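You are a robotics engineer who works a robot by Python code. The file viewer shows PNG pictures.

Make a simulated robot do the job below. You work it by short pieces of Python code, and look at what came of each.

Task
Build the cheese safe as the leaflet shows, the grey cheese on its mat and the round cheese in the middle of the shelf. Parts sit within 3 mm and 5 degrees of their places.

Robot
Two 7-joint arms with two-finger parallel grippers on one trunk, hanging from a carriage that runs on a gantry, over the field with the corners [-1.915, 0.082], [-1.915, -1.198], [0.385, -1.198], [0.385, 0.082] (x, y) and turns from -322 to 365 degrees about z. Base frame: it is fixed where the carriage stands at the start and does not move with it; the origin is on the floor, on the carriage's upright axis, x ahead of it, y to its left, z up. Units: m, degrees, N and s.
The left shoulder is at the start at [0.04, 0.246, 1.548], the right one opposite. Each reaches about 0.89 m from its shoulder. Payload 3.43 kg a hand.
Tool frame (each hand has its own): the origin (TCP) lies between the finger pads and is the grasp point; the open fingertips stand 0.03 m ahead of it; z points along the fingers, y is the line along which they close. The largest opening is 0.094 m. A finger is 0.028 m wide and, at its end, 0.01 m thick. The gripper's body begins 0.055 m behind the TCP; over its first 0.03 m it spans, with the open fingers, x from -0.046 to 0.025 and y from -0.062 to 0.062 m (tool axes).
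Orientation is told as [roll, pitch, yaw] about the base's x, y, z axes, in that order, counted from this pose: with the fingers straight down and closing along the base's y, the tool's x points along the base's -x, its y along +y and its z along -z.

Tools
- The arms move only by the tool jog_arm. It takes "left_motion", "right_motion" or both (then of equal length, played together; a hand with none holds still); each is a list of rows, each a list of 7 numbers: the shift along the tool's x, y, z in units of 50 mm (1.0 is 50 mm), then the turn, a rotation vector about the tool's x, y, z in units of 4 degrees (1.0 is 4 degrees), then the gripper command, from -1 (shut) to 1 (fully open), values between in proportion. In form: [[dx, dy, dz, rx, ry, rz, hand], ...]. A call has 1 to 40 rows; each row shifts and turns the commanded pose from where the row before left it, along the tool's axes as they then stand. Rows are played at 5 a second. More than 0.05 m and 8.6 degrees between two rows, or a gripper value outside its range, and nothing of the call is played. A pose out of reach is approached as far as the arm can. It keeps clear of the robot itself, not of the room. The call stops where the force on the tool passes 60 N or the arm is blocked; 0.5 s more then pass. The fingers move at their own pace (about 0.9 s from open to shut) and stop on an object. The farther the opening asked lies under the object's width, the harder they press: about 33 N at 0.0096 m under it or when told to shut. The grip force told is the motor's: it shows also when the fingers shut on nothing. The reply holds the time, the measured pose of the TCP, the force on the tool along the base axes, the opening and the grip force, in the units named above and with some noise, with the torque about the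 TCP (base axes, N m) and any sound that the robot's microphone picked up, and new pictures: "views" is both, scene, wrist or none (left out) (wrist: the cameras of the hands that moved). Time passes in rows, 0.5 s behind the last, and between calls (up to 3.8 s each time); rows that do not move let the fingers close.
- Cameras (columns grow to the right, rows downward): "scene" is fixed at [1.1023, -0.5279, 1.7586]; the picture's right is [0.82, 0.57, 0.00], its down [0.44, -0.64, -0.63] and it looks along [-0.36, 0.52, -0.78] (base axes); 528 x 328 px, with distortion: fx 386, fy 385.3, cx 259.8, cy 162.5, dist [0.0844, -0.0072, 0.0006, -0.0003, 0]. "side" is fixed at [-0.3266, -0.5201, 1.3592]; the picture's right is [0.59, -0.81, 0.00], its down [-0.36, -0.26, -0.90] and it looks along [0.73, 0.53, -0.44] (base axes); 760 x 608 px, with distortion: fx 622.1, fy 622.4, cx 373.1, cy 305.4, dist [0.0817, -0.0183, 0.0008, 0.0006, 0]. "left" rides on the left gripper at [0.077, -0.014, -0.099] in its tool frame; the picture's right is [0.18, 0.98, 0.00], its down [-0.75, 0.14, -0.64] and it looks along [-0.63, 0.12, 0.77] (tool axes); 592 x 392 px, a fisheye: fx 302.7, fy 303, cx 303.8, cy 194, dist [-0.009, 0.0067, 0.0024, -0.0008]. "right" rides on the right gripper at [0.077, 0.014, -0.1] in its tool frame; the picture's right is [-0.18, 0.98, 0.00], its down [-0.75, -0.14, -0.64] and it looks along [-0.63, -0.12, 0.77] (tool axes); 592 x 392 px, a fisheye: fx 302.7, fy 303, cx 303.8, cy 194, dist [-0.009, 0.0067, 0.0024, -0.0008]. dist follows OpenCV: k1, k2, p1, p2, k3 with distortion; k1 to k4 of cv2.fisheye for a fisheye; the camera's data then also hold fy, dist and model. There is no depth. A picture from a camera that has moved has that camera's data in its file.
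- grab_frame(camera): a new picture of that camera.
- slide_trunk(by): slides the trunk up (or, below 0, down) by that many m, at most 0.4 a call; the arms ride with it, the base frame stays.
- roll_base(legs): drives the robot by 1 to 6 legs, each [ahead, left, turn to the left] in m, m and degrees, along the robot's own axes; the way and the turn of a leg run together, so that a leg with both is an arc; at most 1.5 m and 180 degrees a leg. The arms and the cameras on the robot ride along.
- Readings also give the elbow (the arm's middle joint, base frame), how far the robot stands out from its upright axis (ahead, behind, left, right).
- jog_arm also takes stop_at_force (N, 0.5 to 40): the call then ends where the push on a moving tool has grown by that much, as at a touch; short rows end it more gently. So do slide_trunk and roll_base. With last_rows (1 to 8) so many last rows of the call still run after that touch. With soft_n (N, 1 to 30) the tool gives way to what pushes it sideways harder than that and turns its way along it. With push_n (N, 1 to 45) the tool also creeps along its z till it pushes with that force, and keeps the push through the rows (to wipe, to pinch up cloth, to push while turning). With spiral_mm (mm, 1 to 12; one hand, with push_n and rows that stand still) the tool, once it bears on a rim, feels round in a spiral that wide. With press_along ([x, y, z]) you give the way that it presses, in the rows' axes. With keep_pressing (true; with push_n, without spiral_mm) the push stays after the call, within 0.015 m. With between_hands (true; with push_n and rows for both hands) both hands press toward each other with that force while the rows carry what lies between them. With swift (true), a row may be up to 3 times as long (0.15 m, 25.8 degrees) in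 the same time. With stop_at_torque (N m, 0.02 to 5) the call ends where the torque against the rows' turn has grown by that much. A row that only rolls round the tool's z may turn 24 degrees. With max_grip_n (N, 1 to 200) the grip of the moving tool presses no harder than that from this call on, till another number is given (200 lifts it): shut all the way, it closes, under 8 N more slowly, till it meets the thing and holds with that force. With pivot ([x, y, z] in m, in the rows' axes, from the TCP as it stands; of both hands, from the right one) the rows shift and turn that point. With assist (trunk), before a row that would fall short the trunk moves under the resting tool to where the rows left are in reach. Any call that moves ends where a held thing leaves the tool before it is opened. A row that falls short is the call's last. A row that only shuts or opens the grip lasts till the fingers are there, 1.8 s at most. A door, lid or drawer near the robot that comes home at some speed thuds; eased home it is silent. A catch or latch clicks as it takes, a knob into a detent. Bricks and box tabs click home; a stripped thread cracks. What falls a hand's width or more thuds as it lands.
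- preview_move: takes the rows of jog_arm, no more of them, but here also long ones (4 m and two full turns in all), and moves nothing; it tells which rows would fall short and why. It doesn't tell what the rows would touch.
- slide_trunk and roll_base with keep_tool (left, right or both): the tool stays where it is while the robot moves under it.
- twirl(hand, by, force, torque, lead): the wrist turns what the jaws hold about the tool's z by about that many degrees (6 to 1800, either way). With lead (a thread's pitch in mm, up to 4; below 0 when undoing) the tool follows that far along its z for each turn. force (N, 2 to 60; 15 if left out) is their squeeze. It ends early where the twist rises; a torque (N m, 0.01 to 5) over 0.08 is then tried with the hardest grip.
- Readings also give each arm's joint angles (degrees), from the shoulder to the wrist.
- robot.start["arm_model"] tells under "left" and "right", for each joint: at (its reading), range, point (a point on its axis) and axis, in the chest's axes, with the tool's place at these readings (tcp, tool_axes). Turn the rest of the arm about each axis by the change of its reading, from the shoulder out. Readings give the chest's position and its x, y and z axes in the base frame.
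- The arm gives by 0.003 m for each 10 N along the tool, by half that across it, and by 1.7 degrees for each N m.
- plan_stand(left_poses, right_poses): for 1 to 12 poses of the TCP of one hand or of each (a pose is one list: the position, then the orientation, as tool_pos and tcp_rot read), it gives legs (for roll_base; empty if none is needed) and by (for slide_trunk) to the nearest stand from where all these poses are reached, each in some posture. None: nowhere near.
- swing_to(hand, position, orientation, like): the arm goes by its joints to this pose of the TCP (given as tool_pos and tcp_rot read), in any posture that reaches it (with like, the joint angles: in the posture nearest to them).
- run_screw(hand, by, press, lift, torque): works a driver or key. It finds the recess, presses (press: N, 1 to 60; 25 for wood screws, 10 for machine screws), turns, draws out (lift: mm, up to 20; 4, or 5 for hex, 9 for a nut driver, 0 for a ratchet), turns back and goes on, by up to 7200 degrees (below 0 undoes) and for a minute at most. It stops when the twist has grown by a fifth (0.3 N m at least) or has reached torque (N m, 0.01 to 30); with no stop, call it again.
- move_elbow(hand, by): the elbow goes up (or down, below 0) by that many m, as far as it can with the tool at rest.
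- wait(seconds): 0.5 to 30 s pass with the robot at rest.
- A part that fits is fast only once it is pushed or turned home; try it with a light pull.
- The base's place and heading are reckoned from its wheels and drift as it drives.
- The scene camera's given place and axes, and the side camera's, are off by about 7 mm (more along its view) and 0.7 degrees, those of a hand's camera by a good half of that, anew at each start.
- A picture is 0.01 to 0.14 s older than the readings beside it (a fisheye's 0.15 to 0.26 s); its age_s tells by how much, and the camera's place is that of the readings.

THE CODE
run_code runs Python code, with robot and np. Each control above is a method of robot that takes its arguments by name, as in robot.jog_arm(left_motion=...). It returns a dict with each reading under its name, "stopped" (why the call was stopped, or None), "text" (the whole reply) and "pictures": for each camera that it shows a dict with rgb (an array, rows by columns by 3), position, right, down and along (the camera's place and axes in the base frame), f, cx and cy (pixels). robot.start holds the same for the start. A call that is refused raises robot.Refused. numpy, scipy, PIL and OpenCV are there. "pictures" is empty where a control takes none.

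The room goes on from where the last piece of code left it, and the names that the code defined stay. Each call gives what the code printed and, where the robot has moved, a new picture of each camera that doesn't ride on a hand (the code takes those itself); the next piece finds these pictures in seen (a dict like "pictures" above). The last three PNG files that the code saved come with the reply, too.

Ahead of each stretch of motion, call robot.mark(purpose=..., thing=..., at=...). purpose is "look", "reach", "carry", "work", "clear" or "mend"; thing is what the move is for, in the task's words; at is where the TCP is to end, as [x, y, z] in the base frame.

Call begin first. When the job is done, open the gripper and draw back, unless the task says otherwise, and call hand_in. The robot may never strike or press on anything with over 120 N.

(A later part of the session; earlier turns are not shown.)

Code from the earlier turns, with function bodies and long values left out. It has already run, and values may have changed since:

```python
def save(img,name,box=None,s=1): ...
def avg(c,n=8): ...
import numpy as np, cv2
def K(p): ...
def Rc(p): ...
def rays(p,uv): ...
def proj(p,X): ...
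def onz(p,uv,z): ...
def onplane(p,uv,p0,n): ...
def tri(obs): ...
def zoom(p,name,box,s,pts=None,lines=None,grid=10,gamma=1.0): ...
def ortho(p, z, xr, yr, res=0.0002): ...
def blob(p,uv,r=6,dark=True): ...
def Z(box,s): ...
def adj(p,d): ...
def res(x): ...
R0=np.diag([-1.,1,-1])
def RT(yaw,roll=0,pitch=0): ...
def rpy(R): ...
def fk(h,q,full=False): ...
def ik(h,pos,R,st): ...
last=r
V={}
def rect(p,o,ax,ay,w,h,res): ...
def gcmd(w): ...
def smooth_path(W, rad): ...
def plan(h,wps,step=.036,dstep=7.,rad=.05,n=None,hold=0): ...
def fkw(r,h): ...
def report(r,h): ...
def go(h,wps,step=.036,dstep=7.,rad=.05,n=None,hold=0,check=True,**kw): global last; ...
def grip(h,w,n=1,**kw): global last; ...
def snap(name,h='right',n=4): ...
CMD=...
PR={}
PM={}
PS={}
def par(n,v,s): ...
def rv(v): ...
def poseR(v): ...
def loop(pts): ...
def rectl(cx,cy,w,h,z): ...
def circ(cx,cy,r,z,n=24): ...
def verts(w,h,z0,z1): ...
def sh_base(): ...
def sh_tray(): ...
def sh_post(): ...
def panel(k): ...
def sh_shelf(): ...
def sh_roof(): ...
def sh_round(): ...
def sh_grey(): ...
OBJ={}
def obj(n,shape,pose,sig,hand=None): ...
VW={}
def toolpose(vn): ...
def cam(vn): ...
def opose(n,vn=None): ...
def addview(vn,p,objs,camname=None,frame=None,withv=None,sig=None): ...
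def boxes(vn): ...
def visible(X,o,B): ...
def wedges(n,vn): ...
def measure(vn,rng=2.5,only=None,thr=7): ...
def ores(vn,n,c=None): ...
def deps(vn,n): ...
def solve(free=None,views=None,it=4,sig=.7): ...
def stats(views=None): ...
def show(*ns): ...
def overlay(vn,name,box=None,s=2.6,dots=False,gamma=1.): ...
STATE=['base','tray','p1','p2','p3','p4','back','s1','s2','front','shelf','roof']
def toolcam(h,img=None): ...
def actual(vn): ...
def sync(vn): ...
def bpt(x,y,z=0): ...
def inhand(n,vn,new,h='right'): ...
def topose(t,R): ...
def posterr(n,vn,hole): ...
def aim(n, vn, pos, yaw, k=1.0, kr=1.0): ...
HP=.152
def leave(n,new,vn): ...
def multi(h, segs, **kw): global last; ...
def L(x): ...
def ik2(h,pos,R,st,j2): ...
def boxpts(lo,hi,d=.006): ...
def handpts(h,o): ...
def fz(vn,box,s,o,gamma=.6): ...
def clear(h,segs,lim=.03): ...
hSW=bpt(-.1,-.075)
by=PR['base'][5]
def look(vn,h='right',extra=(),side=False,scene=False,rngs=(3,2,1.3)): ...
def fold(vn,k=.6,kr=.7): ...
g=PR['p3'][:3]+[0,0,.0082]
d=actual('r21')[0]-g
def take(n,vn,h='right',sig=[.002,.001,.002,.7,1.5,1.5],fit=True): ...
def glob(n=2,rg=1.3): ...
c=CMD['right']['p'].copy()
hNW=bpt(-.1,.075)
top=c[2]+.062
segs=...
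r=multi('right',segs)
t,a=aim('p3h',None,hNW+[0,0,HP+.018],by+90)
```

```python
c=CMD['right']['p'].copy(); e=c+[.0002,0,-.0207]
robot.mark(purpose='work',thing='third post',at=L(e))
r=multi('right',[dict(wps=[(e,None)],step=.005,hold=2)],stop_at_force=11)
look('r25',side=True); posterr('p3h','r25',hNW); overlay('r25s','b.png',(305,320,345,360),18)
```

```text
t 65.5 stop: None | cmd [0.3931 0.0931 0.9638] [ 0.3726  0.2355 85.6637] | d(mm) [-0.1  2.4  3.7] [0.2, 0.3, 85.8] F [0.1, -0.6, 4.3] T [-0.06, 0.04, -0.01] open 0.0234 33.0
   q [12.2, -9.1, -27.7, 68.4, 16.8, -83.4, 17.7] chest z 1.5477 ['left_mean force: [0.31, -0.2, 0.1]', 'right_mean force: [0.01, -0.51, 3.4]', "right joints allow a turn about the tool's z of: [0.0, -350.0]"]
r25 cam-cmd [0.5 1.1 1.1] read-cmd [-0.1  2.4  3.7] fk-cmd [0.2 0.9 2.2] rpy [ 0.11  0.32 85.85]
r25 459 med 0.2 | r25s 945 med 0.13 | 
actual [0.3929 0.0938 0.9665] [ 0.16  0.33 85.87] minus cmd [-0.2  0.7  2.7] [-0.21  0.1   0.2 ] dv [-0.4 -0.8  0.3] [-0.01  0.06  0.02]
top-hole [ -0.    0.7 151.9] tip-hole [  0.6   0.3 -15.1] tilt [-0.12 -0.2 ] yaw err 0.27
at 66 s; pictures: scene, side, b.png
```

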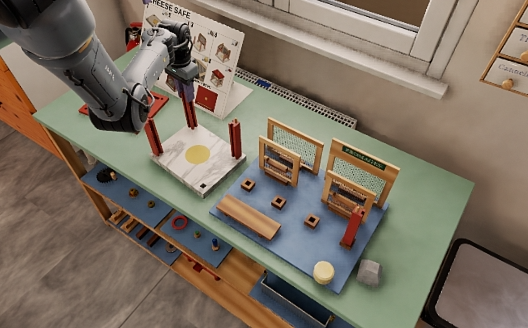

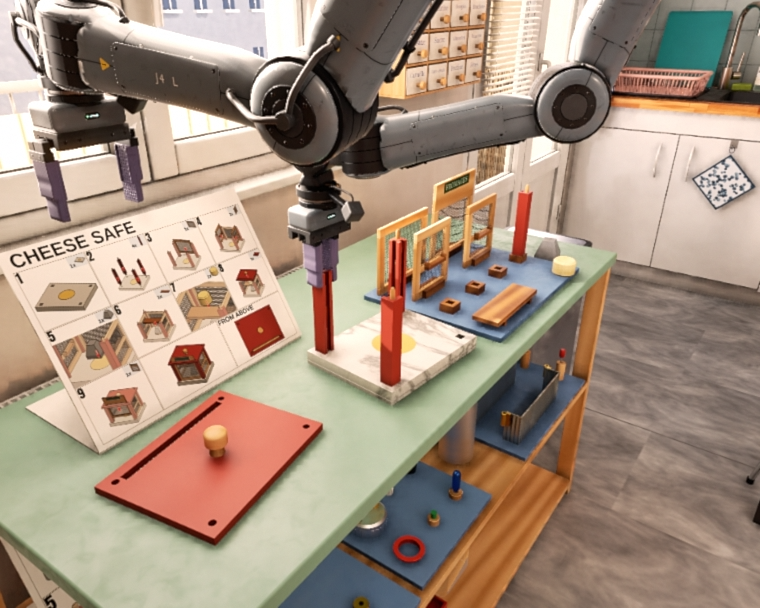

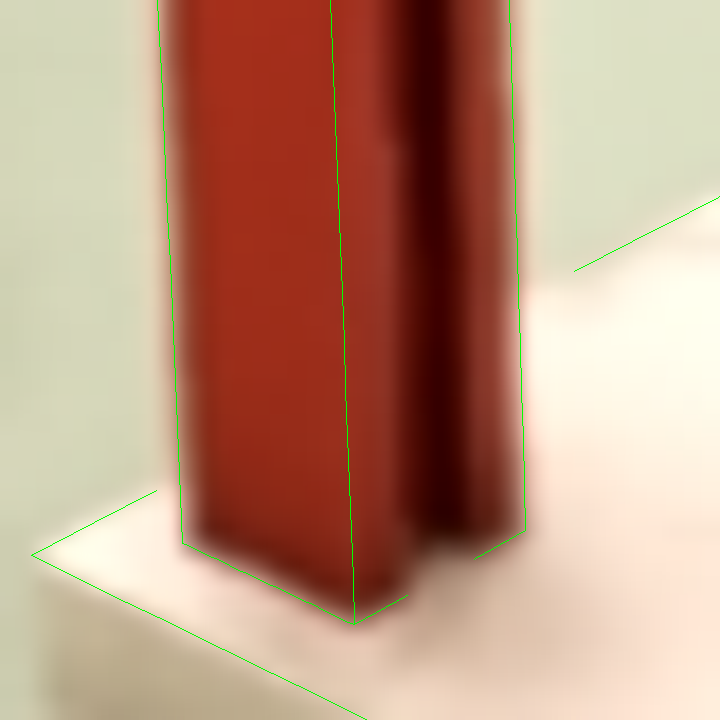

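```python
leave('p3h','NW','r25'); fold('r25',[.6,.6,.45],.6)
c=CMD['right']['p'].copy()
robot.mark(purpose='clear',thing='third post',at=L([c[0],c[1],1.04]))
multi('right',[dict(wps=[(c+[0,0,.001],None)],n=1),dict(wps=[(c+[0,0,.001],None,.05)],n=1)])
glob(1); show('p4','base'); g=PR['p4'][:3]+[0,0,.0082]; ya=PR['p4'][5]-180
segs=[dict(wps=[([c[0],c[1],1.05],None),([g[0],g[1],1.05],ya),(g,ya,.044)],rad=.04,hold=3,step=.042)]
cl=clear('right',segs); assert min(cl.values())>.007
robot.mark(purpose='reach',thing='fourth post',at=L(g))
multi('right',segs)
look('r26',extra=['p4','NW','SW','NE'],side=True,scene=False); [posterr(n,'r26',h) for n,h in(('NW',hNW),('SW',hSW),('NE',bpt(.1,.075)))]; overlay('r26','a.png',(0,0,592,300),2.7)
```

```text
t 66.4 stop: None | cmd [0.393  0.0935 0.966 ] [ 0.2461  0.2931 85.7863] | d(mm) [-0.3  1.4  0.6] [0.2, 0.3, 85.8] F [-0.9, -0.4, -0.4] T [0.02, -0.01, 0.04] open 0.0504 0.1
   q [12.3, -9.1, -27.6, 68.2, 16.7, -83.2, 17.6] chest z 1.5476 ["right joints allow a turn about the tool's z of: [0.0, -350.0]"]
p4 [  1.0152   0.0074   0.961   -0.0181  -0.1214 180.7792] +- [0.0003 0.0003 0.0003 0.0536 0.0748 0.1991]
base [ 0.4852  0.0096  0.8068  0.      0.     -5.4069] +- [0.0002 0.0002 0.0002 0.     0.     0.0344]
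rows 24 clearances: hand-NW 13mm@0.5, hand-p4 10mm@20.5
t 71.3 stop: None | cmd [1.0152 0.0074 0.9692] [0.     0.     0.7792] | d(mm) [-2.7 -1.1  0.4] [0.2, -0.1, 0.6] F [-0.6, -0.4, 0.0] T [0.0, 0.03, 0.03] open 0.0445 0.0
   q [18.7, 15.0, 50.2, 57.4, 28.0, -79.4, 11.4] chest z 1.5477 ['left_mean force: [0.11, -0.01, 0.12]', 'right_mean force: [0.42, -0.06, -0.13]', "right joints allow a turn about the tool's z of: [270.0, -330.0]"]
r26 cam-cmd [-2.1 -0.1 -1.5] read-cmd [-2.7 -1.1  0.4] fk-cmd [-1.3 -1.1  0. ] rpy [0.19 0.09 0.68]
r26 231 med 0.25 | r26s 974 med 0.13 | 
actual [1.0132 0.0064 0.9682] [0.18 0.04 0.6 ] minus cmd [-2. -1. -1.] [ 0.18  0.04 -0.18] dv [ 0.1 -0.2 -0.7] [-0.01 -0.05 -0.08]
p4 [  1.0154   0.0075   0.9609  -0.0536  -0.0019 180.6532] +- [0.0001 0.0001 0.0001 0.0362 0.0573 0.156 ]
NW [ 0.3924  0.0936  0.9579  0.195  -0.4476 85.4502] +- [0.0012 0.001  0.0007 0.4414 0.4427 1.5624]
SW [  0.3782  -0.056    0.9574   0.0505  -0.0283 174.4923] +- [0.0006 0.0004 0.0004 0.2476 0.3634 0.5416]
NE [ 0.5917  0.0752  0.9579  0.0197 -0.0735 -4.8319] +- [0.0001 0.0001 0.0001 0.0394 0.037  0.1378]
top-hole [ -0.   -0.  151.4] tip-hole [  1.3   0.6 -15.6] tilt [ 0.2  -0.45] yaw err 0.86
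top-hole [ -0.2  -0.3 150.8] tip-hole [ -0.1  -0.1 -16.2] tilt [ 0.05 -0.03] yaw err -0.1
top-hole [ -0.1   0.3 151.1] tip-hole [  0.1   0.4 -15.9] tilt [ 0.02 -0.07] yaw err 0.58
at 71 s; pictures: scene, side, a.png
```

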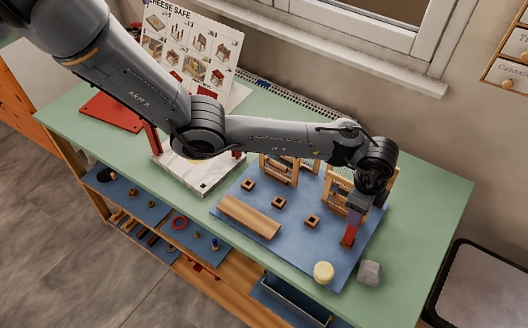

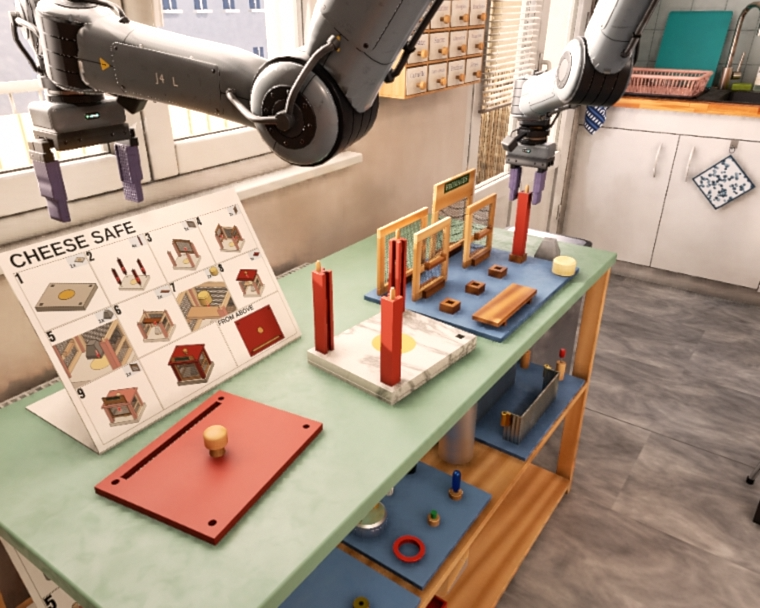

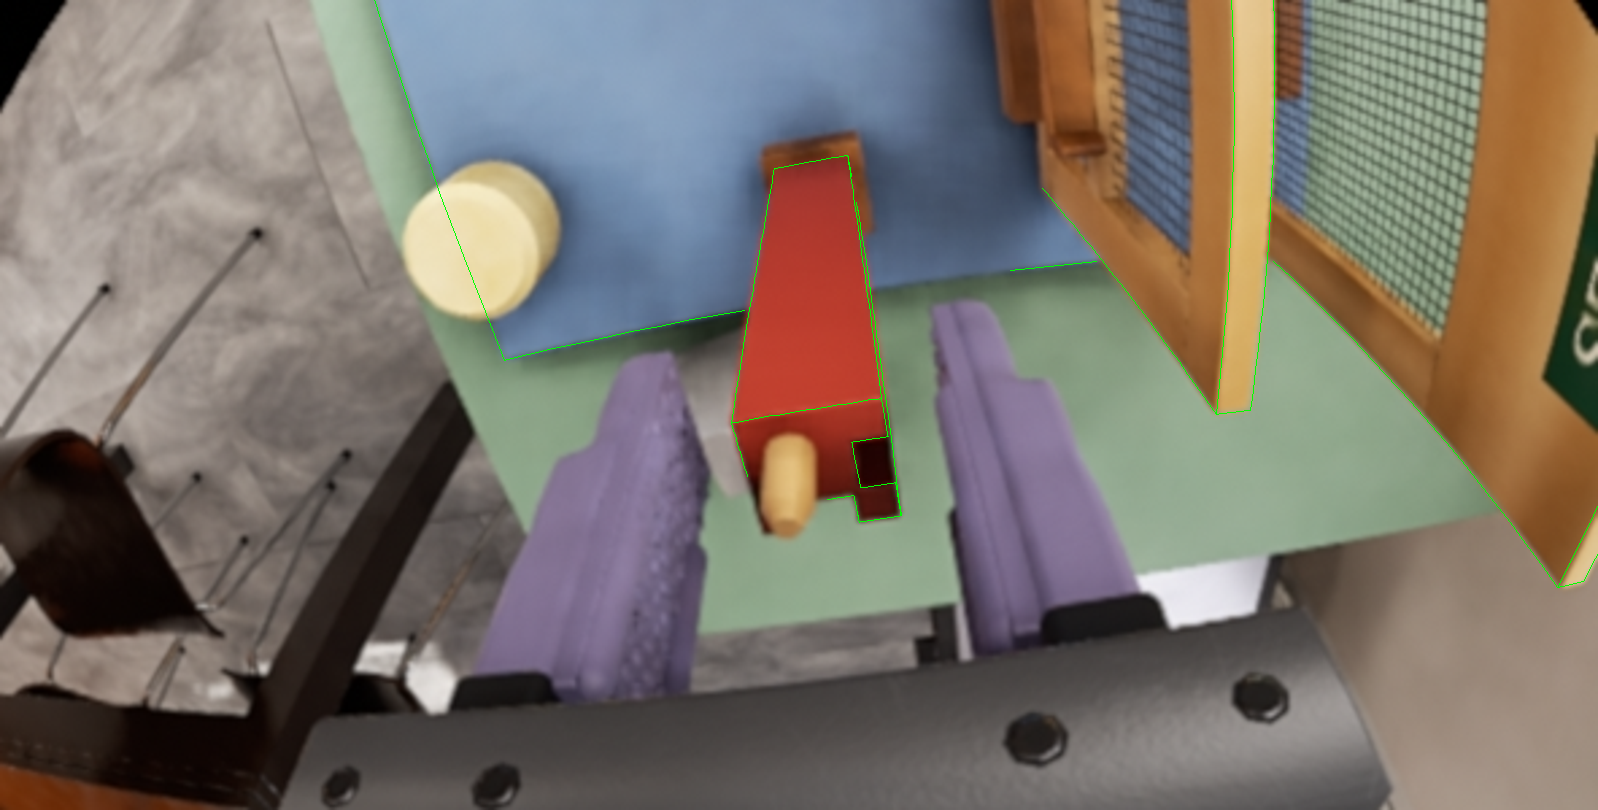

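```python
fold('r26',.55,.6); g=PR['p4'][:3]+[0,-.0002,.008]
multi('right',[dict(wps=[(g,[.1,0,.9],.036)],n=1,hold=1),dict(wps=[(g,None,0)],n=1,hold=1)])
look('r27'); assert .022<last['right_opening']<.0245
take('p4','r27',sig=[.002,.001,.001,.7,1.5,2]); fold('r27',.5,.5)
c=CMD['right']['p'].copy(); hSE=bpt(.1,-.075); by=PR['base'][5]
t,a=aim('p4h',None,hSE+[0,0,HP+.023],by-90); print(t,a); top=c[2]+.06
segs=[dict(wps=[(c+[0,0,.03],None)],n=3),dict(wps=[([c[0]-.01,c[1],top],None),([t[0]+.01,t[1],top-.005],a),(t,a)],step=.03,rad=.04,hold=4)]
cl=clear('right',segs)
robot.mark(purpose='carry',thing='fourth post',at=L(t-[0,0,.023]))
r=multi('right',segs); assert not r['stopped']
look('r28',extra=['p4h','SW','NW','NE'],side=True,scene=False); posterr('p4h','r28',hSE); overlay('r28','a.png',(0,0,592,300),2.7)
```

```text
t 72.6 stop: None | cmd [1.0154 0.0073 0.9689] [0.1 0.  0.9] | d(mm) [0.1 0.2 0.2] [0.1, 0.1, 1.1] F [-0.2, -0.8, 0.0] T [0.0, -0.01, 0.02] open 0.0232 32.9
   q [18.9, 15.4, 50.4, 56.7, 27.5, -79.1, 11.2] chest z 1.5477 ['left_mean force: [-0.01, 0.28, -0.01]', 'right_mean force: [0.28, -0.21, -0.02]', "right joints allow a turn about the tool's z of: [270.0, -360.0]"]
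r27 cam-cmd [1.1 0.7 0.1] read-cmd [0.1 0.2 0.2] fk-cmd [ 1.1 -1.1 -0.3] rpy [0.14 0.14 1.28]
r27 168 med 0.25 | 
actual [1.0159 0.007  0.9679] [0.09 0.1  1.2 ] minus cmd [ 0.5 -0.3 -1.1] [-0.01  0.1   0.3 ] dv [-0.2 -0.2 -1. ] [-0.05 -0.04 -0.08]
in hand [  0.0002   0.0003  -0.0072  -0.0645   0.1531 180.3671]
[ 0.5779 -0.0747  0.989 ] [ 0.0645 -0.1531 84.2259]
rows 25 clearances: held-tray 6mm@0.5, held-table 13mm@0.5, held-holder4 0mm@0.5, held-base 7mm@21
t 77.7 stop: None | cmd [ 0.5779 -0.0747  0.989 ] [ 0.0645 -0.1531 84.2259] | d(mm) [ 1.4  1.8 -1.6] [0.0, -0.3, 84.1] F [-0.1, 0.6, 0.1] T [-0.02, 0.02, -0.03] open 0.0232 33.3
   q [-24.1, 4.7, -12.1, 111.6, 14.7, -86.8, 5.5] chest z 1.5477 ['left_mean force: [0.11, 0.05, -0.03]', 'right_mean force: [0.14, 0.36, -0.61]', "right joints allow a turn about the tool's z of: [220.0, -260.0]"]
r28 cam-cmd [-0.   0.2 -2.7] read-cmd [ 1.4  1.8 -1.6] fk-cmd [ 0.7  1.4 -2.2] rpy [-0.   -0.15 84.13]
r28 473 med 0.14 | r28s 811 med 0.12 | 
actual [ 0.5786 -0.0734  0.9871] [-0.01 -0.15 84.14] minus cmd [ 0.7  1.3 -1.9] [-0.07 -0.   -0.08] dv [0.  0.2 0.2] [-0.   -0.01  0.02]
p4h [ -0.       0.0004  -0.0068  -0.2245  -0.0547 178.5346] +- [0.0003 0.0001 0.0004 0.0701 0.113  0.3671]
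SW [  0.3783  -0.056    0.9573  -0.0121   0.0774 174.3821] +- [0.0003 0.0002 0.0002 0.0898 0.145  0.375 ]
NW [ 0.3922  0.0933  0.9583  0.1835 -0.3465 86.0242] +- [0.0006 0.0005 0.0003 0.2576 0.2776 1.0528]
NE [ 0.5917  0.0752  0.9579  0.0202 -0.0717 -4.8351] +- [0.0001 0.0001 0.0001 0.0392 0.0369 0.1371]
top-hole [  0.6   1.1 173.4] tip-hole [1.3 1.7 6.4] tilt [ 0.18 -0.25] yaw err -1.91
at 78 s; pictures: scene, side, a.png
```

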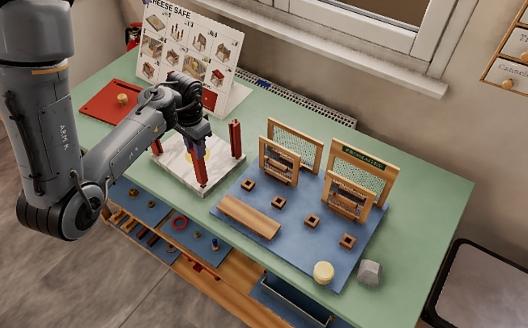

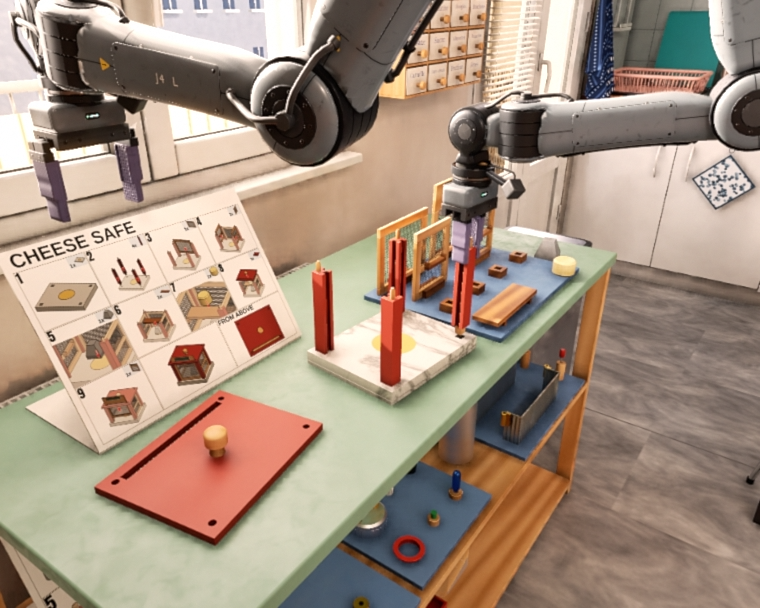

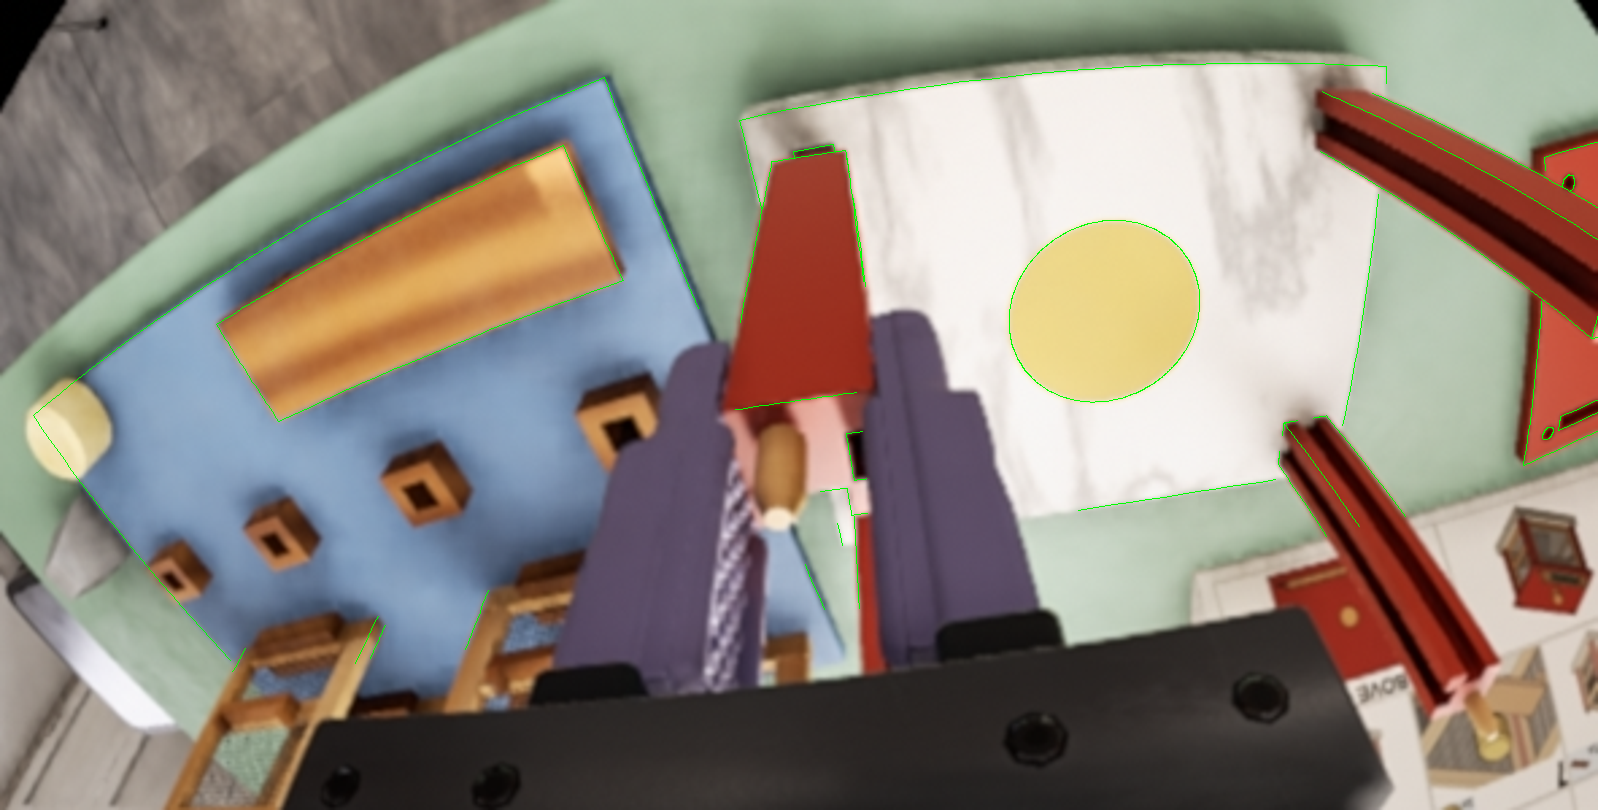

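```python
PR['p4h'][5]=PM['p4h'][5]=179.2; PS['p4h'][5]=.3
fold('r28',.55,.4)
t,a=aim('p4h',None,hSE+[0,0,HP+.018],by-90); a[:2]=CMD['right']['a'][:2]+.6*(a[:2]-CMD['right']['a'][:2])
multi('right',[dict(wps=[(t,a)],n=2,hold=3)])
look('r29',extra=['p4h'],side=True,scene=True); posterr('p4h','r29',hSE); overlay('r29s','b.png',(440,305,480,345),18)
```

```text
t 78.8 stop: None | cmd [ 0.578  -0.0745  0.9836] [ 0.1491 -0.0285 85.3932] | d(mm) [2.  1.7 0.9] [0.2, 0.0, 85.3] F [-0.8, -0.4, -0.1] T [0.02, 0.03, -0.01] open 0.0232 33.3
   q [-24.1, 3.9, -11.2, 111.0, 13.7, -86.5, 4.0] chest z 1.5477 ['left_mean force: [-0.17, -0.12, -0.32]', 'right_mean force: [-0.07, 0.01, -0.67]', "right joints allow a turn about the tool's z of: [230.0, -260.0]"]
r29 cam-cmd [ 0.2  2.5 -0.2] read-cmd [2.  1.7 0.9] fk-cmd [ 0.8  1.2 -0. ] rpy [ 0.23 -0.07 85.43]
r29 474 med 0.15 | r29s 799 med 0.12 | r29c 654 med 0.11 | 
actual [ 0.5794 -0.0731  0.9836] [ 0.2  -0.01 85.4 ] minus cmd [ 1.4  1.4 -0. ] [0.06 0.02 0.  ] dv [ 0.4 -0.4 -0.2] [-0.06 -0.02 -0.03]
p4h [ -0.0002   0.0005  -0.0065  -0.2289  -0.1102 178.9323] +- [0.0002 0.0001 0.0003 0.0506 0.0775 0.2027]
top-hole [  1.3   1.2 170.3] tip-hole [1.4 1.5 3.3] tilt [ 0.12 -0.03] yaw err -0.26
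at 79 s; pictures: scene, side, b.png
```

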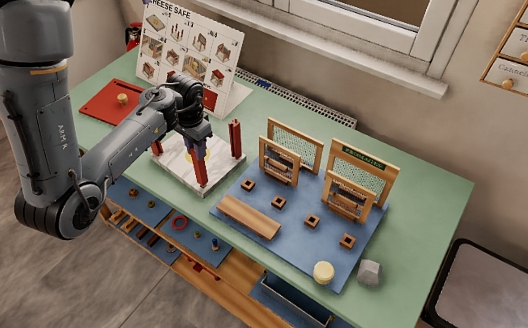

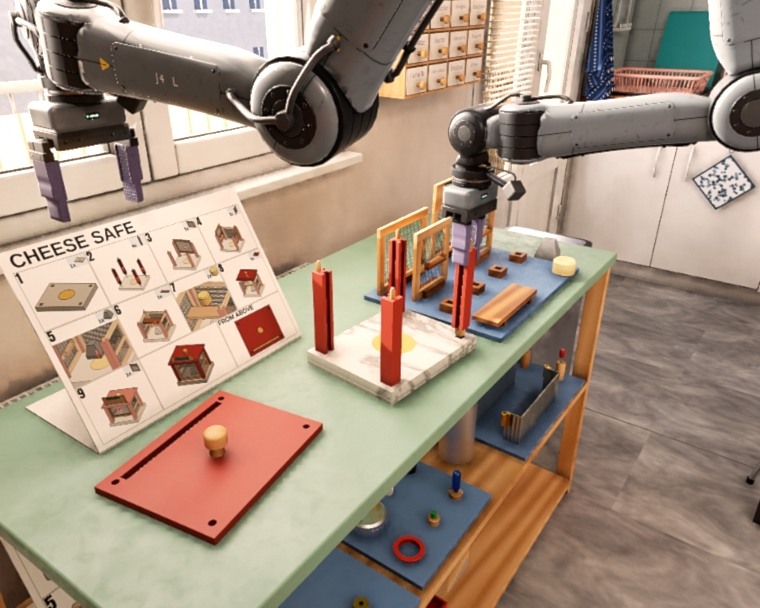

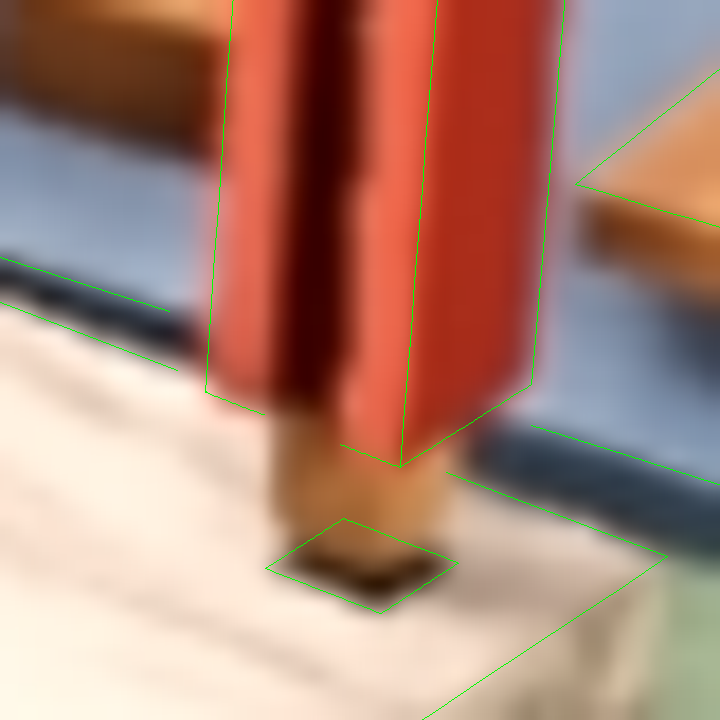

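```python
def tiperr(n,vn,hole):
    t,R=opose(n,vn); return (t+R@[0,0,-HP-.015]-hole)
c=CMD['right']['p'].copy()
multi('right',[dict(wps=[(c+[-.0012,-.0012,-.001],None)],n=1,hold=2)])
look('r30',extra=['p4h'],side=True,scene=True); posterr('p4h','r30',hSE); d=tiperr('p4h','r30',hSE)
if max(abs(d[:2]))<.0008:
    c=CMD['right']['p'].copy(); s=c+[-d[0]*.6,-d[1]*.6,-.0015]; e=s.copy(); e[2]=c[2]-d[2]-.015-.0025
    robot.mark(purpose='work',thing='fourth post',at=L(e))
    r=multi('right',[dict(wps=[(s,None),(e,None)],step=.005,rad=.001,hold=2)],stop_at_force=11)
    look('r31',side=True); posterr('p4h','r31',hSE); overlay('r31s','b.png',(440,305,480,345),18)
```

```text
t 79.5 stop: None | cmd [ 0.5768 -0.0757  0.9826] [ 0.1491 -0.0285 85.3932] | d(mm) [ 0.8  0.8 -0.5] [0.3, 0.1, 85.5] F [-0.5, 0.4, -0.4] T [-0.01, -0.03, 0.02] open 0.0232 33.3
   q [-24.2, 4.0, -11.5, 110.9, 13.8, -86.2, 4.2] chest z 1.5477 ['left_mean force: [-0.08, -0.44, 0.36]', 'right_mean force: [-0.46, 0.17, -0.86]', "right joints allow a turn about the tool's z of: [230.0, -260.0]"]
r30 cam-cmd [-1.   1.8  0.4] read-cmd [ 0.8  0.8 -0.5] fk-cmd [ 0.8  1.5 -0.1] rpy [ 0.14 -0.08 85.39]
r30 465 med 0.14 | r30s 796 med 0.12 | r30c 652 med 0.1 | 
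actual [ 0.5772 -0.0745  0.9823] [ 0.19 -0.02 85.41] minus cmd [ 0.4  1.2 -0.3] [0.04 0.01 0.02] dv [ 0.2 -0.2 -0.2] [-0.05  0.06  0.02]
p4h [ -0.0002   0.0005  -0.0065  -0.2373  -0.1112 178.8893] +- [0.0002 0.0001 0.0003 0.041  0.0624 0.1772]
top-hole [ -0.9  -0.2 169.1] tip-hole [-0.8  0.2  2.1] tilt [ 0.13 -0.05] yaw err -0.29
t 81.3 stop: None | cmd [ 0.5773 -0.0758  0.9631] [ 0.1491 -0.0285 85.3932] | d(mm) [0.6 2.5 1.4] [0.3, 0.1, 85.5] F [0.8, 0.0, 0.2] T [-0.03, -0.03, 0.01] open 0.0232 33.0
   q [-23.7, 2.9, -10.6, 107.6, 13.3, -83.5, 3.6] chest z 1.5477 ['left_mean force: [0.13, -0.51, -0.33]', 'right_mean force: [0.33, -0.23, 0.41]', "right joints allow a turn about the tool's z of: [120.0, -300.0]"]
r31 cam-cmd [-0.1  2.8  1. ] read-cmd [0.6 2.5 1.4] fk-cmd [1.1 2.8 1.8] rpy [ 0.16 -0.03 85.41]
r31 435 med 0.14 | r31s 759 med 0.12 | 
actual [ 0.5781 -0.0741  0.9646] [ 0.15  0.04 85.41] minus cmd [0.7 1.7 1.5] [0.   0.07 0.01] dv [ 0.2 -1.   0.1] [-0.07 -0.   -0.  ]
top-hole [ -0.1   0.2 151.3] tip-hole [  0.2   0.4 -15.7] tilt [ 0.07 -0.09] yaw err -0.3
at 81 s; pictures: scene, side, b.png
```

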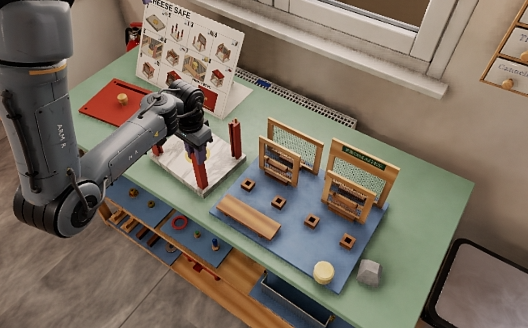

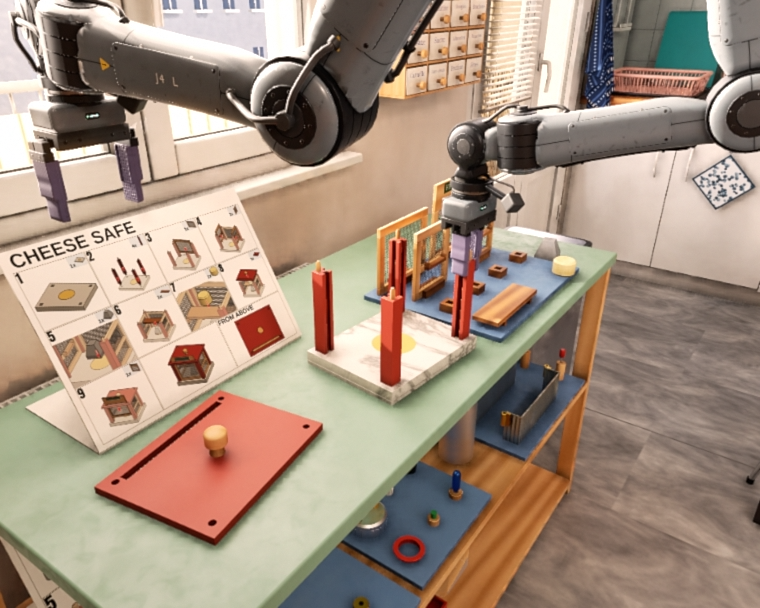

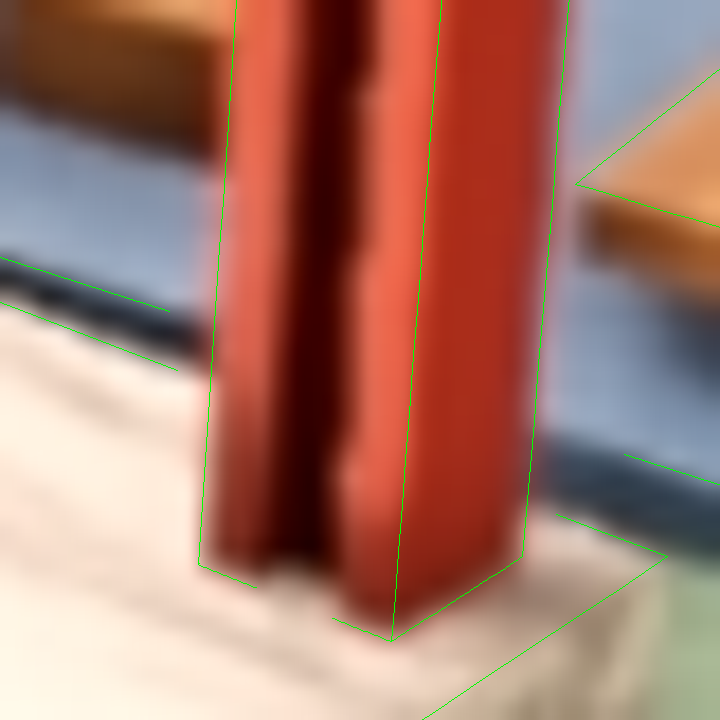

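```python
leave('p4h','SE','r31'); fold('r31',[.7,.8,.5],.6)
c=CMD['right']['p'].copy()
robot.mark(purpose='clear',thing='fourth post',at=L([c[0],c[1],1.04]))
multi('right',[dict(wps=[(c,None,.05)],n=1)])
PR['d_back'][2]=PM['d_back'][2]=.151; PR['d_side'][2]=PM['d_side'][2]=.151
glob(1); show('back','s1','s2','front','tray','d_back','d_side','d_front','d_post')
tb,Rb=opose('back'); g=tb+Rb@[-.04,0,0]+[0,-.0003,.008]; ya=PR['back'][5]
segs=[dict(wps=[([c[0],c[1],1.045],None),([g[0],g[1],1.045],ya),(g,ya,.03)],rad=.035,hold=3,step=.04)]
cl=clear('right',segs); assert min(cl.values())>.007
robot.mark(purpose='reach',thing='back panel',at=L(g))
multi('right',segs)
look('r32',extra=['back','SE'],side=True,scene=False); posterr('SE','r32',hSE); overlay('r32','a.png',(0,0,592,300),2.7)
zoom(V['r11'],'b.png',(40,0,200,140),8,grid=0,gamma=.7)
```

```text
t 82.1 stop: None | cmd [ 0.5778 -0.0744  0.9638] [ 0.1491  0.0109 85.4009] | d(mm) [0.1 1.2 0.7] [0.3, 0.1, 85.5] F [-1.0, -0.4, 0.1] T [-0.01, 0.0, 0.0] open 0.0503 0.2
   q [-23.7, 2.9, -10.6, 107.6, 13.3, -83.5, 3.6] chest z 1.5477 ['left_mean force: [-0.05, 0.09, 0.39]', 'right_mean force: [0.23, -0.15, 0.04]', "right joints allow a turn about the tool's z of: [120.0, -300.0]"]
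back [ 0.7452  0.1626  0.9419 -0.3465 -0.0837  0.0828] +- [0.0002 0.0002 0.0002 0.0622 0.0529 0.0455]
s1 [ 0.7401  0.0873  0.9421 -0.0129 -0.0419 -0.0074] +- [0.0002 0.0002 0.0002 0.0438 0.0375 0.0371]
s2 [ 0.9606  0.0879  0.9416 -0.0362  0.0576  0.2841] +- [0.0002 0.0002 0.0003 0.0555 0.0767 0.0426]
front [0.9556 0.1576 0.9865 1.6737 0.1875 0.2513] +- [0.0003 0.0002 0.0003 0.0712 0.0556 0.0519]
tray [0.85   0.0323 0.7915 0.     0.     0.0702] +- [0.0002 0.0002 0.0002 0.     0.     0.0318]
d_back [0.1863 0.0077 0.151 ] +- [0.0002 0.0001 0.002 ]
d_side [0.1356 0.0078 0.151 ] +- [0.0001 0.     0.002 ]
d_front [0.1857 0.0085 0.198 ] +- [0.0002 0.0001 0.003 ]
d_post [0.0235 0.0092 0.0058 0.1506] +- [0.     0.     0.     0.0001]
rows 21 clearances: hand-SE 13mm@0.5, hand-back 11mm@17.5
t 86.4 stop: None | cmd [0.7052 0.1623 0.9499] [0.     0.     0.0828] | d(mm) [-2.7 -1.6 -0.8] [-0.3, 0.0, 0.0] F [-0.3, 0.4, -0.7] T [-0.01, 0.02, 0.03] open 0.0294 0.0
   q [21.7, -2.4, 13.3, 57.8, 32.6, -76.8, 47.9] chest z 1.5477 ['left_mean force: [0.35, 0.32, -0.04]', 'right_mean force: [-0.16, 0.06, -0.19]', "right joints allow a turn about the tool's z of: [240.0, -360.0]"]
r32 cam-cmd [-3.7  0.5 -1.4] read-cmd [-2.7 -1.6 -0.8] fk-cmd [-3.   0.4 -0.3] rpy [-0.3  -0.07 -0.  ]
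r32 253 med 0.22 | r32s 935 med 0.13 | 
actual [0.7016 0.1627 0.9493] [-0.4   0.02  0.  ] minus cmd [-3.6  0.5 -0.6] [-0.4   0.02 -0.08] dv [-0.5  0.7  0.2] [-0.11  0.08  0.  ]
back [ 0.7452  0.1626  0.942  -0.2924 -0.1345  0.0652] +- [0.0001 0.0001 0.0001 0.0455 0.0419 0.0323]
SE [  0.5776  -0.0741   0.9575   0.1051  -0.0232 -95.0759] +- [0.0011 0.0006 0.0005 0.2841 0.4282 0.8033]
top-hole [ -0.1   0.3 150.7] tip-hole [ -0.    0.6 -16.3] tilt [ 0.11 -0.02] yaw err 0.33
at 86 s; pictures: scene, side, a.png, b.png
```

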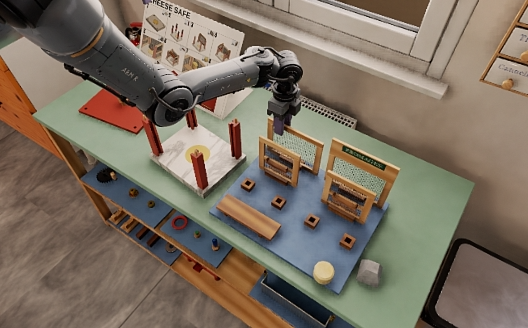

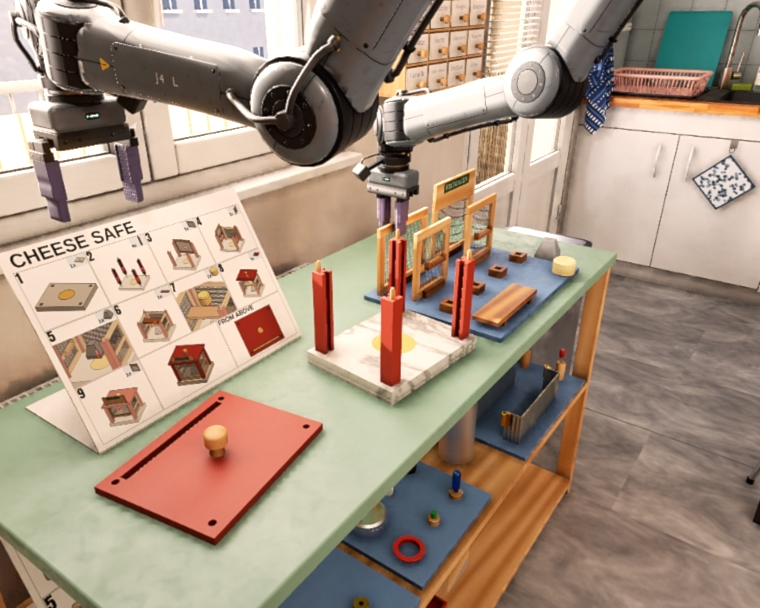

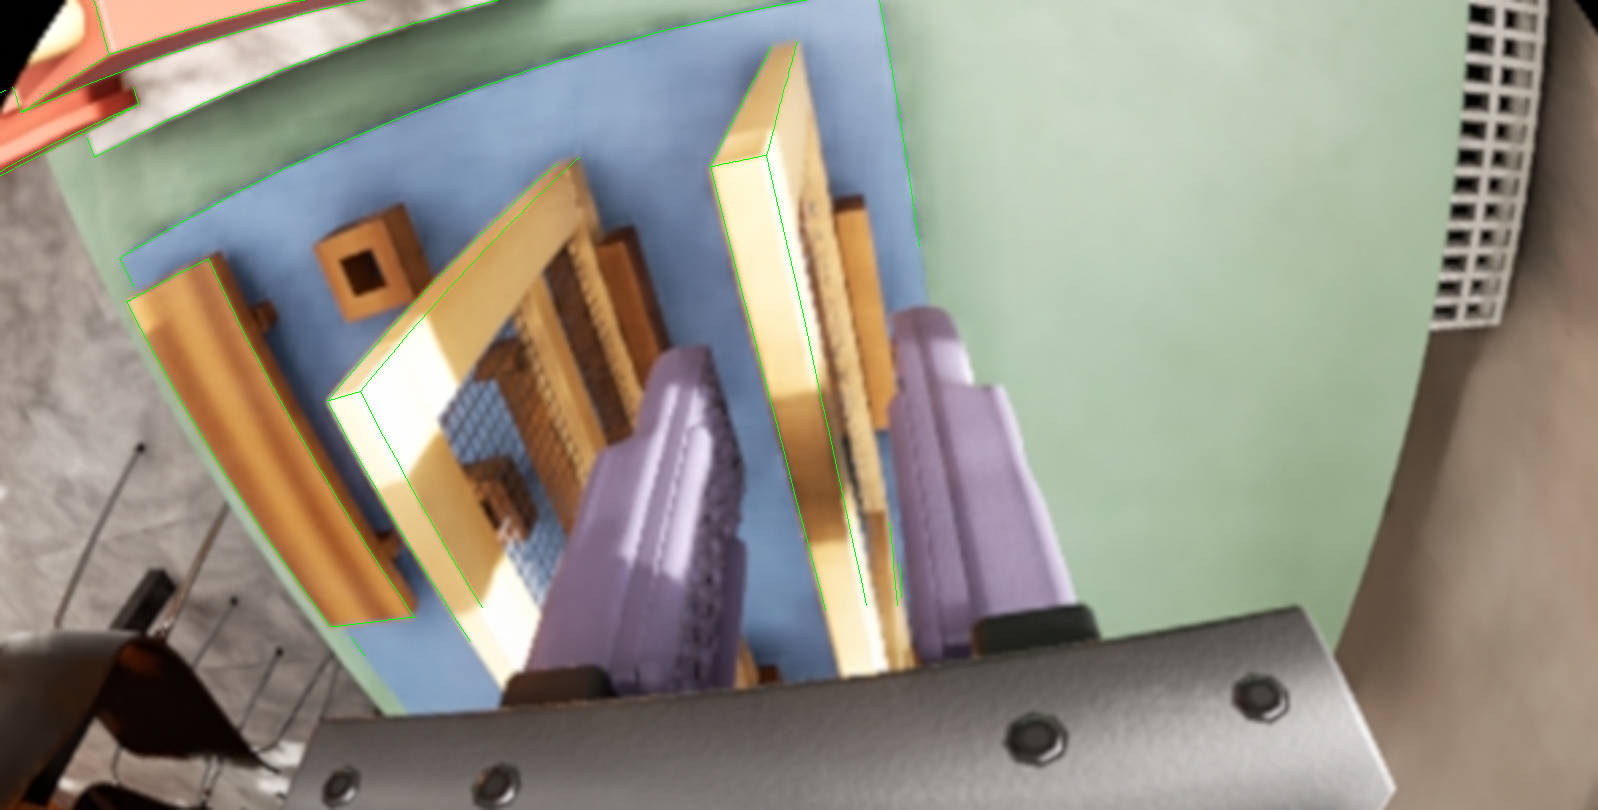

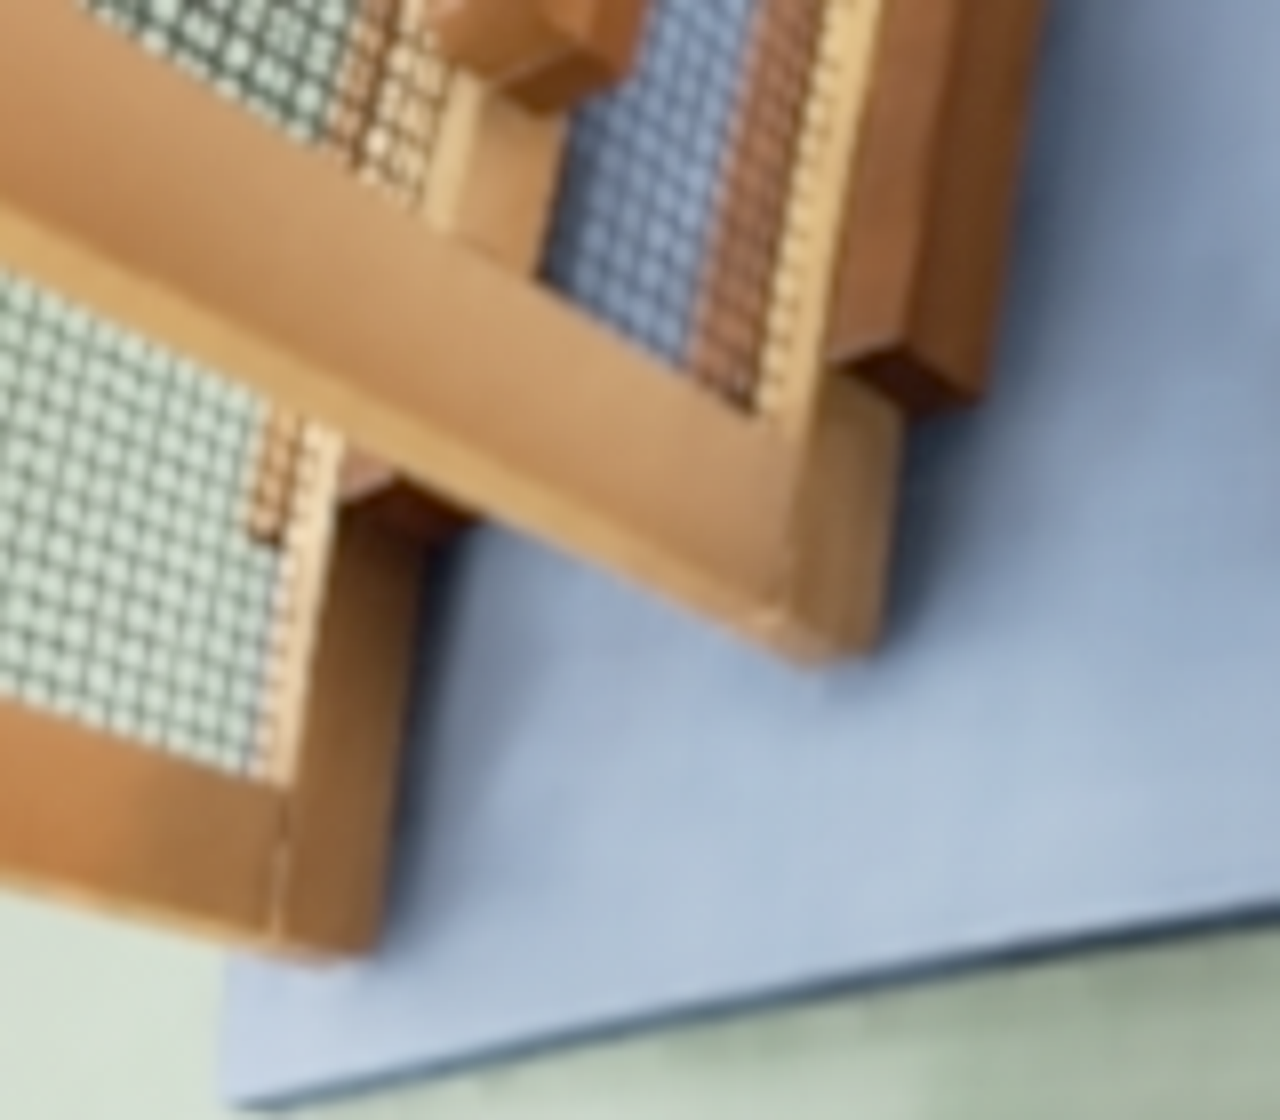

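```python
fold('r32',.6,.7); c=CMD['right']['p'].copy(); g=np.array([c[0],.1623,.9497])
multi('right',[dict(wps=[(g,[-.1,0,.3],.02)],n=1,hold=1),dict(wps=[(g,None,0)],n=1,hold=1)])
look('r33'); print(last['right_opening']); assert .005<last['right_opening']<.009
take('back','r33',sig=[.001,.001,.001,.7,.5,1]); fold('r33',.5,.5)
HP=.1508; HB=.1505
c=CMD['right']['p'].copy(); by=PR['base'][5]; mid=(PR['NE'][:3]+PR['NW'][:3])/2; print(mid,bpt(0,.075))
t,a=aim('backh',None,mid+[0,0,HB+.008],by); print(t,a)
segs=[dict(wps=[(c+[0,0,.03],None)],n=3),dict(wps=[([c[0]-.005,c[1],t[2]+.035],None),(t+[0,0,.035],a),(t,a)],step=.03,rad=.04,hold=4)]
cl=clear('right',segs)
robot.mark(purpose='carry',thing='back panel',at=L(t-[0,0,.158]))
r=multi('right',segs); assert not r['stopped']
def panerr(n,vn,pa,pb,H=HB):
    t,R=opose(n,vn); Lh=PR['d_'+OBJ[n][0]][0]/2; A,B=PR[pa][:3],PR[pb][:3]; u=(B-A)*[1,1,0]; D=np.linalg.norm(u); u/=D; w=np.cross([0,0,1],u); m=(A+B)/2
    s=np.sign(R[:,0]@u); bm=t+R@[0,0,-H]; k=(t[2]-m[2])/R[2,2] if bm[2]<m[2] else H; at=t+R@[0,0,-k]
    e=dict(along=(at-m)@u,latA=(at-s*R[:,0]*Lh-m)@w,latB=(at+s*R[:,0]*Lh-m)@w,z=bm[2]-m[2],topal=(t-m)@u,toplat=(t-m)@w,span=D)
    print({k:round(float(v)*1000,1) for k,v in e.items()}); e['u']=u; e['w']=w; e['m']=m; e['yaw']=np.degrees(np.arctan2(s*u[1],s*u[0])); return e
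look('r34',extra=['backh','NW','NE'],side=True,scene=False); panerr('backh','r34','NW','NE'); overlay('r34','a.png',(0,0,592,300),2.7)
```

```text
t 87.6 stop: None | cmd [0.7031 0.1623 0.9497] [-0.1  0.   0.3] | d(mm) [ 0.4 -1.4 -1. ] [0.2, -0.1, 0.4] F [0.1, 0.6, -0.9] T [-0.02, -0.05, 0.0] open 0.007 33.1
   q [21.1, -2.5, 13.6, 58.7, 32.3, -76.5, 47.5] chest z 1.5477 ['left_mean force: [-0.01, 0.38, 0.23]', 'right_mean force: [-0.01, -0.53, 0.22]', "right joints allow a turn about the tool's z of: [240.0, -360.0]"]
r33 cam-cmd [-0.4  0.4 -0.4] read-cmd [ 0.4 -1.4 -1. ] fk-cmd [ 1.  -1.  -0.3] rpy [ 0.27 -0.09  0.25]
r33 222 med 0.21 | 
actual [0.7031 0.1618 0.9494] [ 0.15 -0.04  0.31] minus cmd [ 0.  -0.5 -0.3] [ 0.25 -0.04  0.01] dv [-0.3  0.2  0.3] [-0.12  0.04  0.06]
0.007
in hand [ 0.0427  0.0002 -0.0074 -0.2288 -0.1931 -0.0934]
[0.4921 0.0844 0.958 ] [0.4923 0.0844 0.8067]
[0.4496 0.0882 1.1241] [ 0.2288  0.1931 -5.3133]
rows 24 clearances: held-tray 3mm@0.5, held-front 23mm@0.5, held-table 10mm@0.5, held-NE 5mm@19, held-NW 6mm@20
Traceback (most recent call last):
  File "code53", line 12, in <module>
    r=multi('right',segs); assert not r['stopped']
  File "code24", line 14, in multi
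    if 'every row is in reach' not in t: raise RuntimeError(t)
                                         ^^^^^^^^^^^^^^^^^^^^^
RuntimeError: right hand would fall short: row 15 (row 15: joint 6 at its end (1 is at the shoulder); short by 0.019 m and 0.0 degrees; another posture of the arm reaches the last pose; with assist the robot looks for a place from which the rows are in reach)
at 88 s; pictures: scene, side
```

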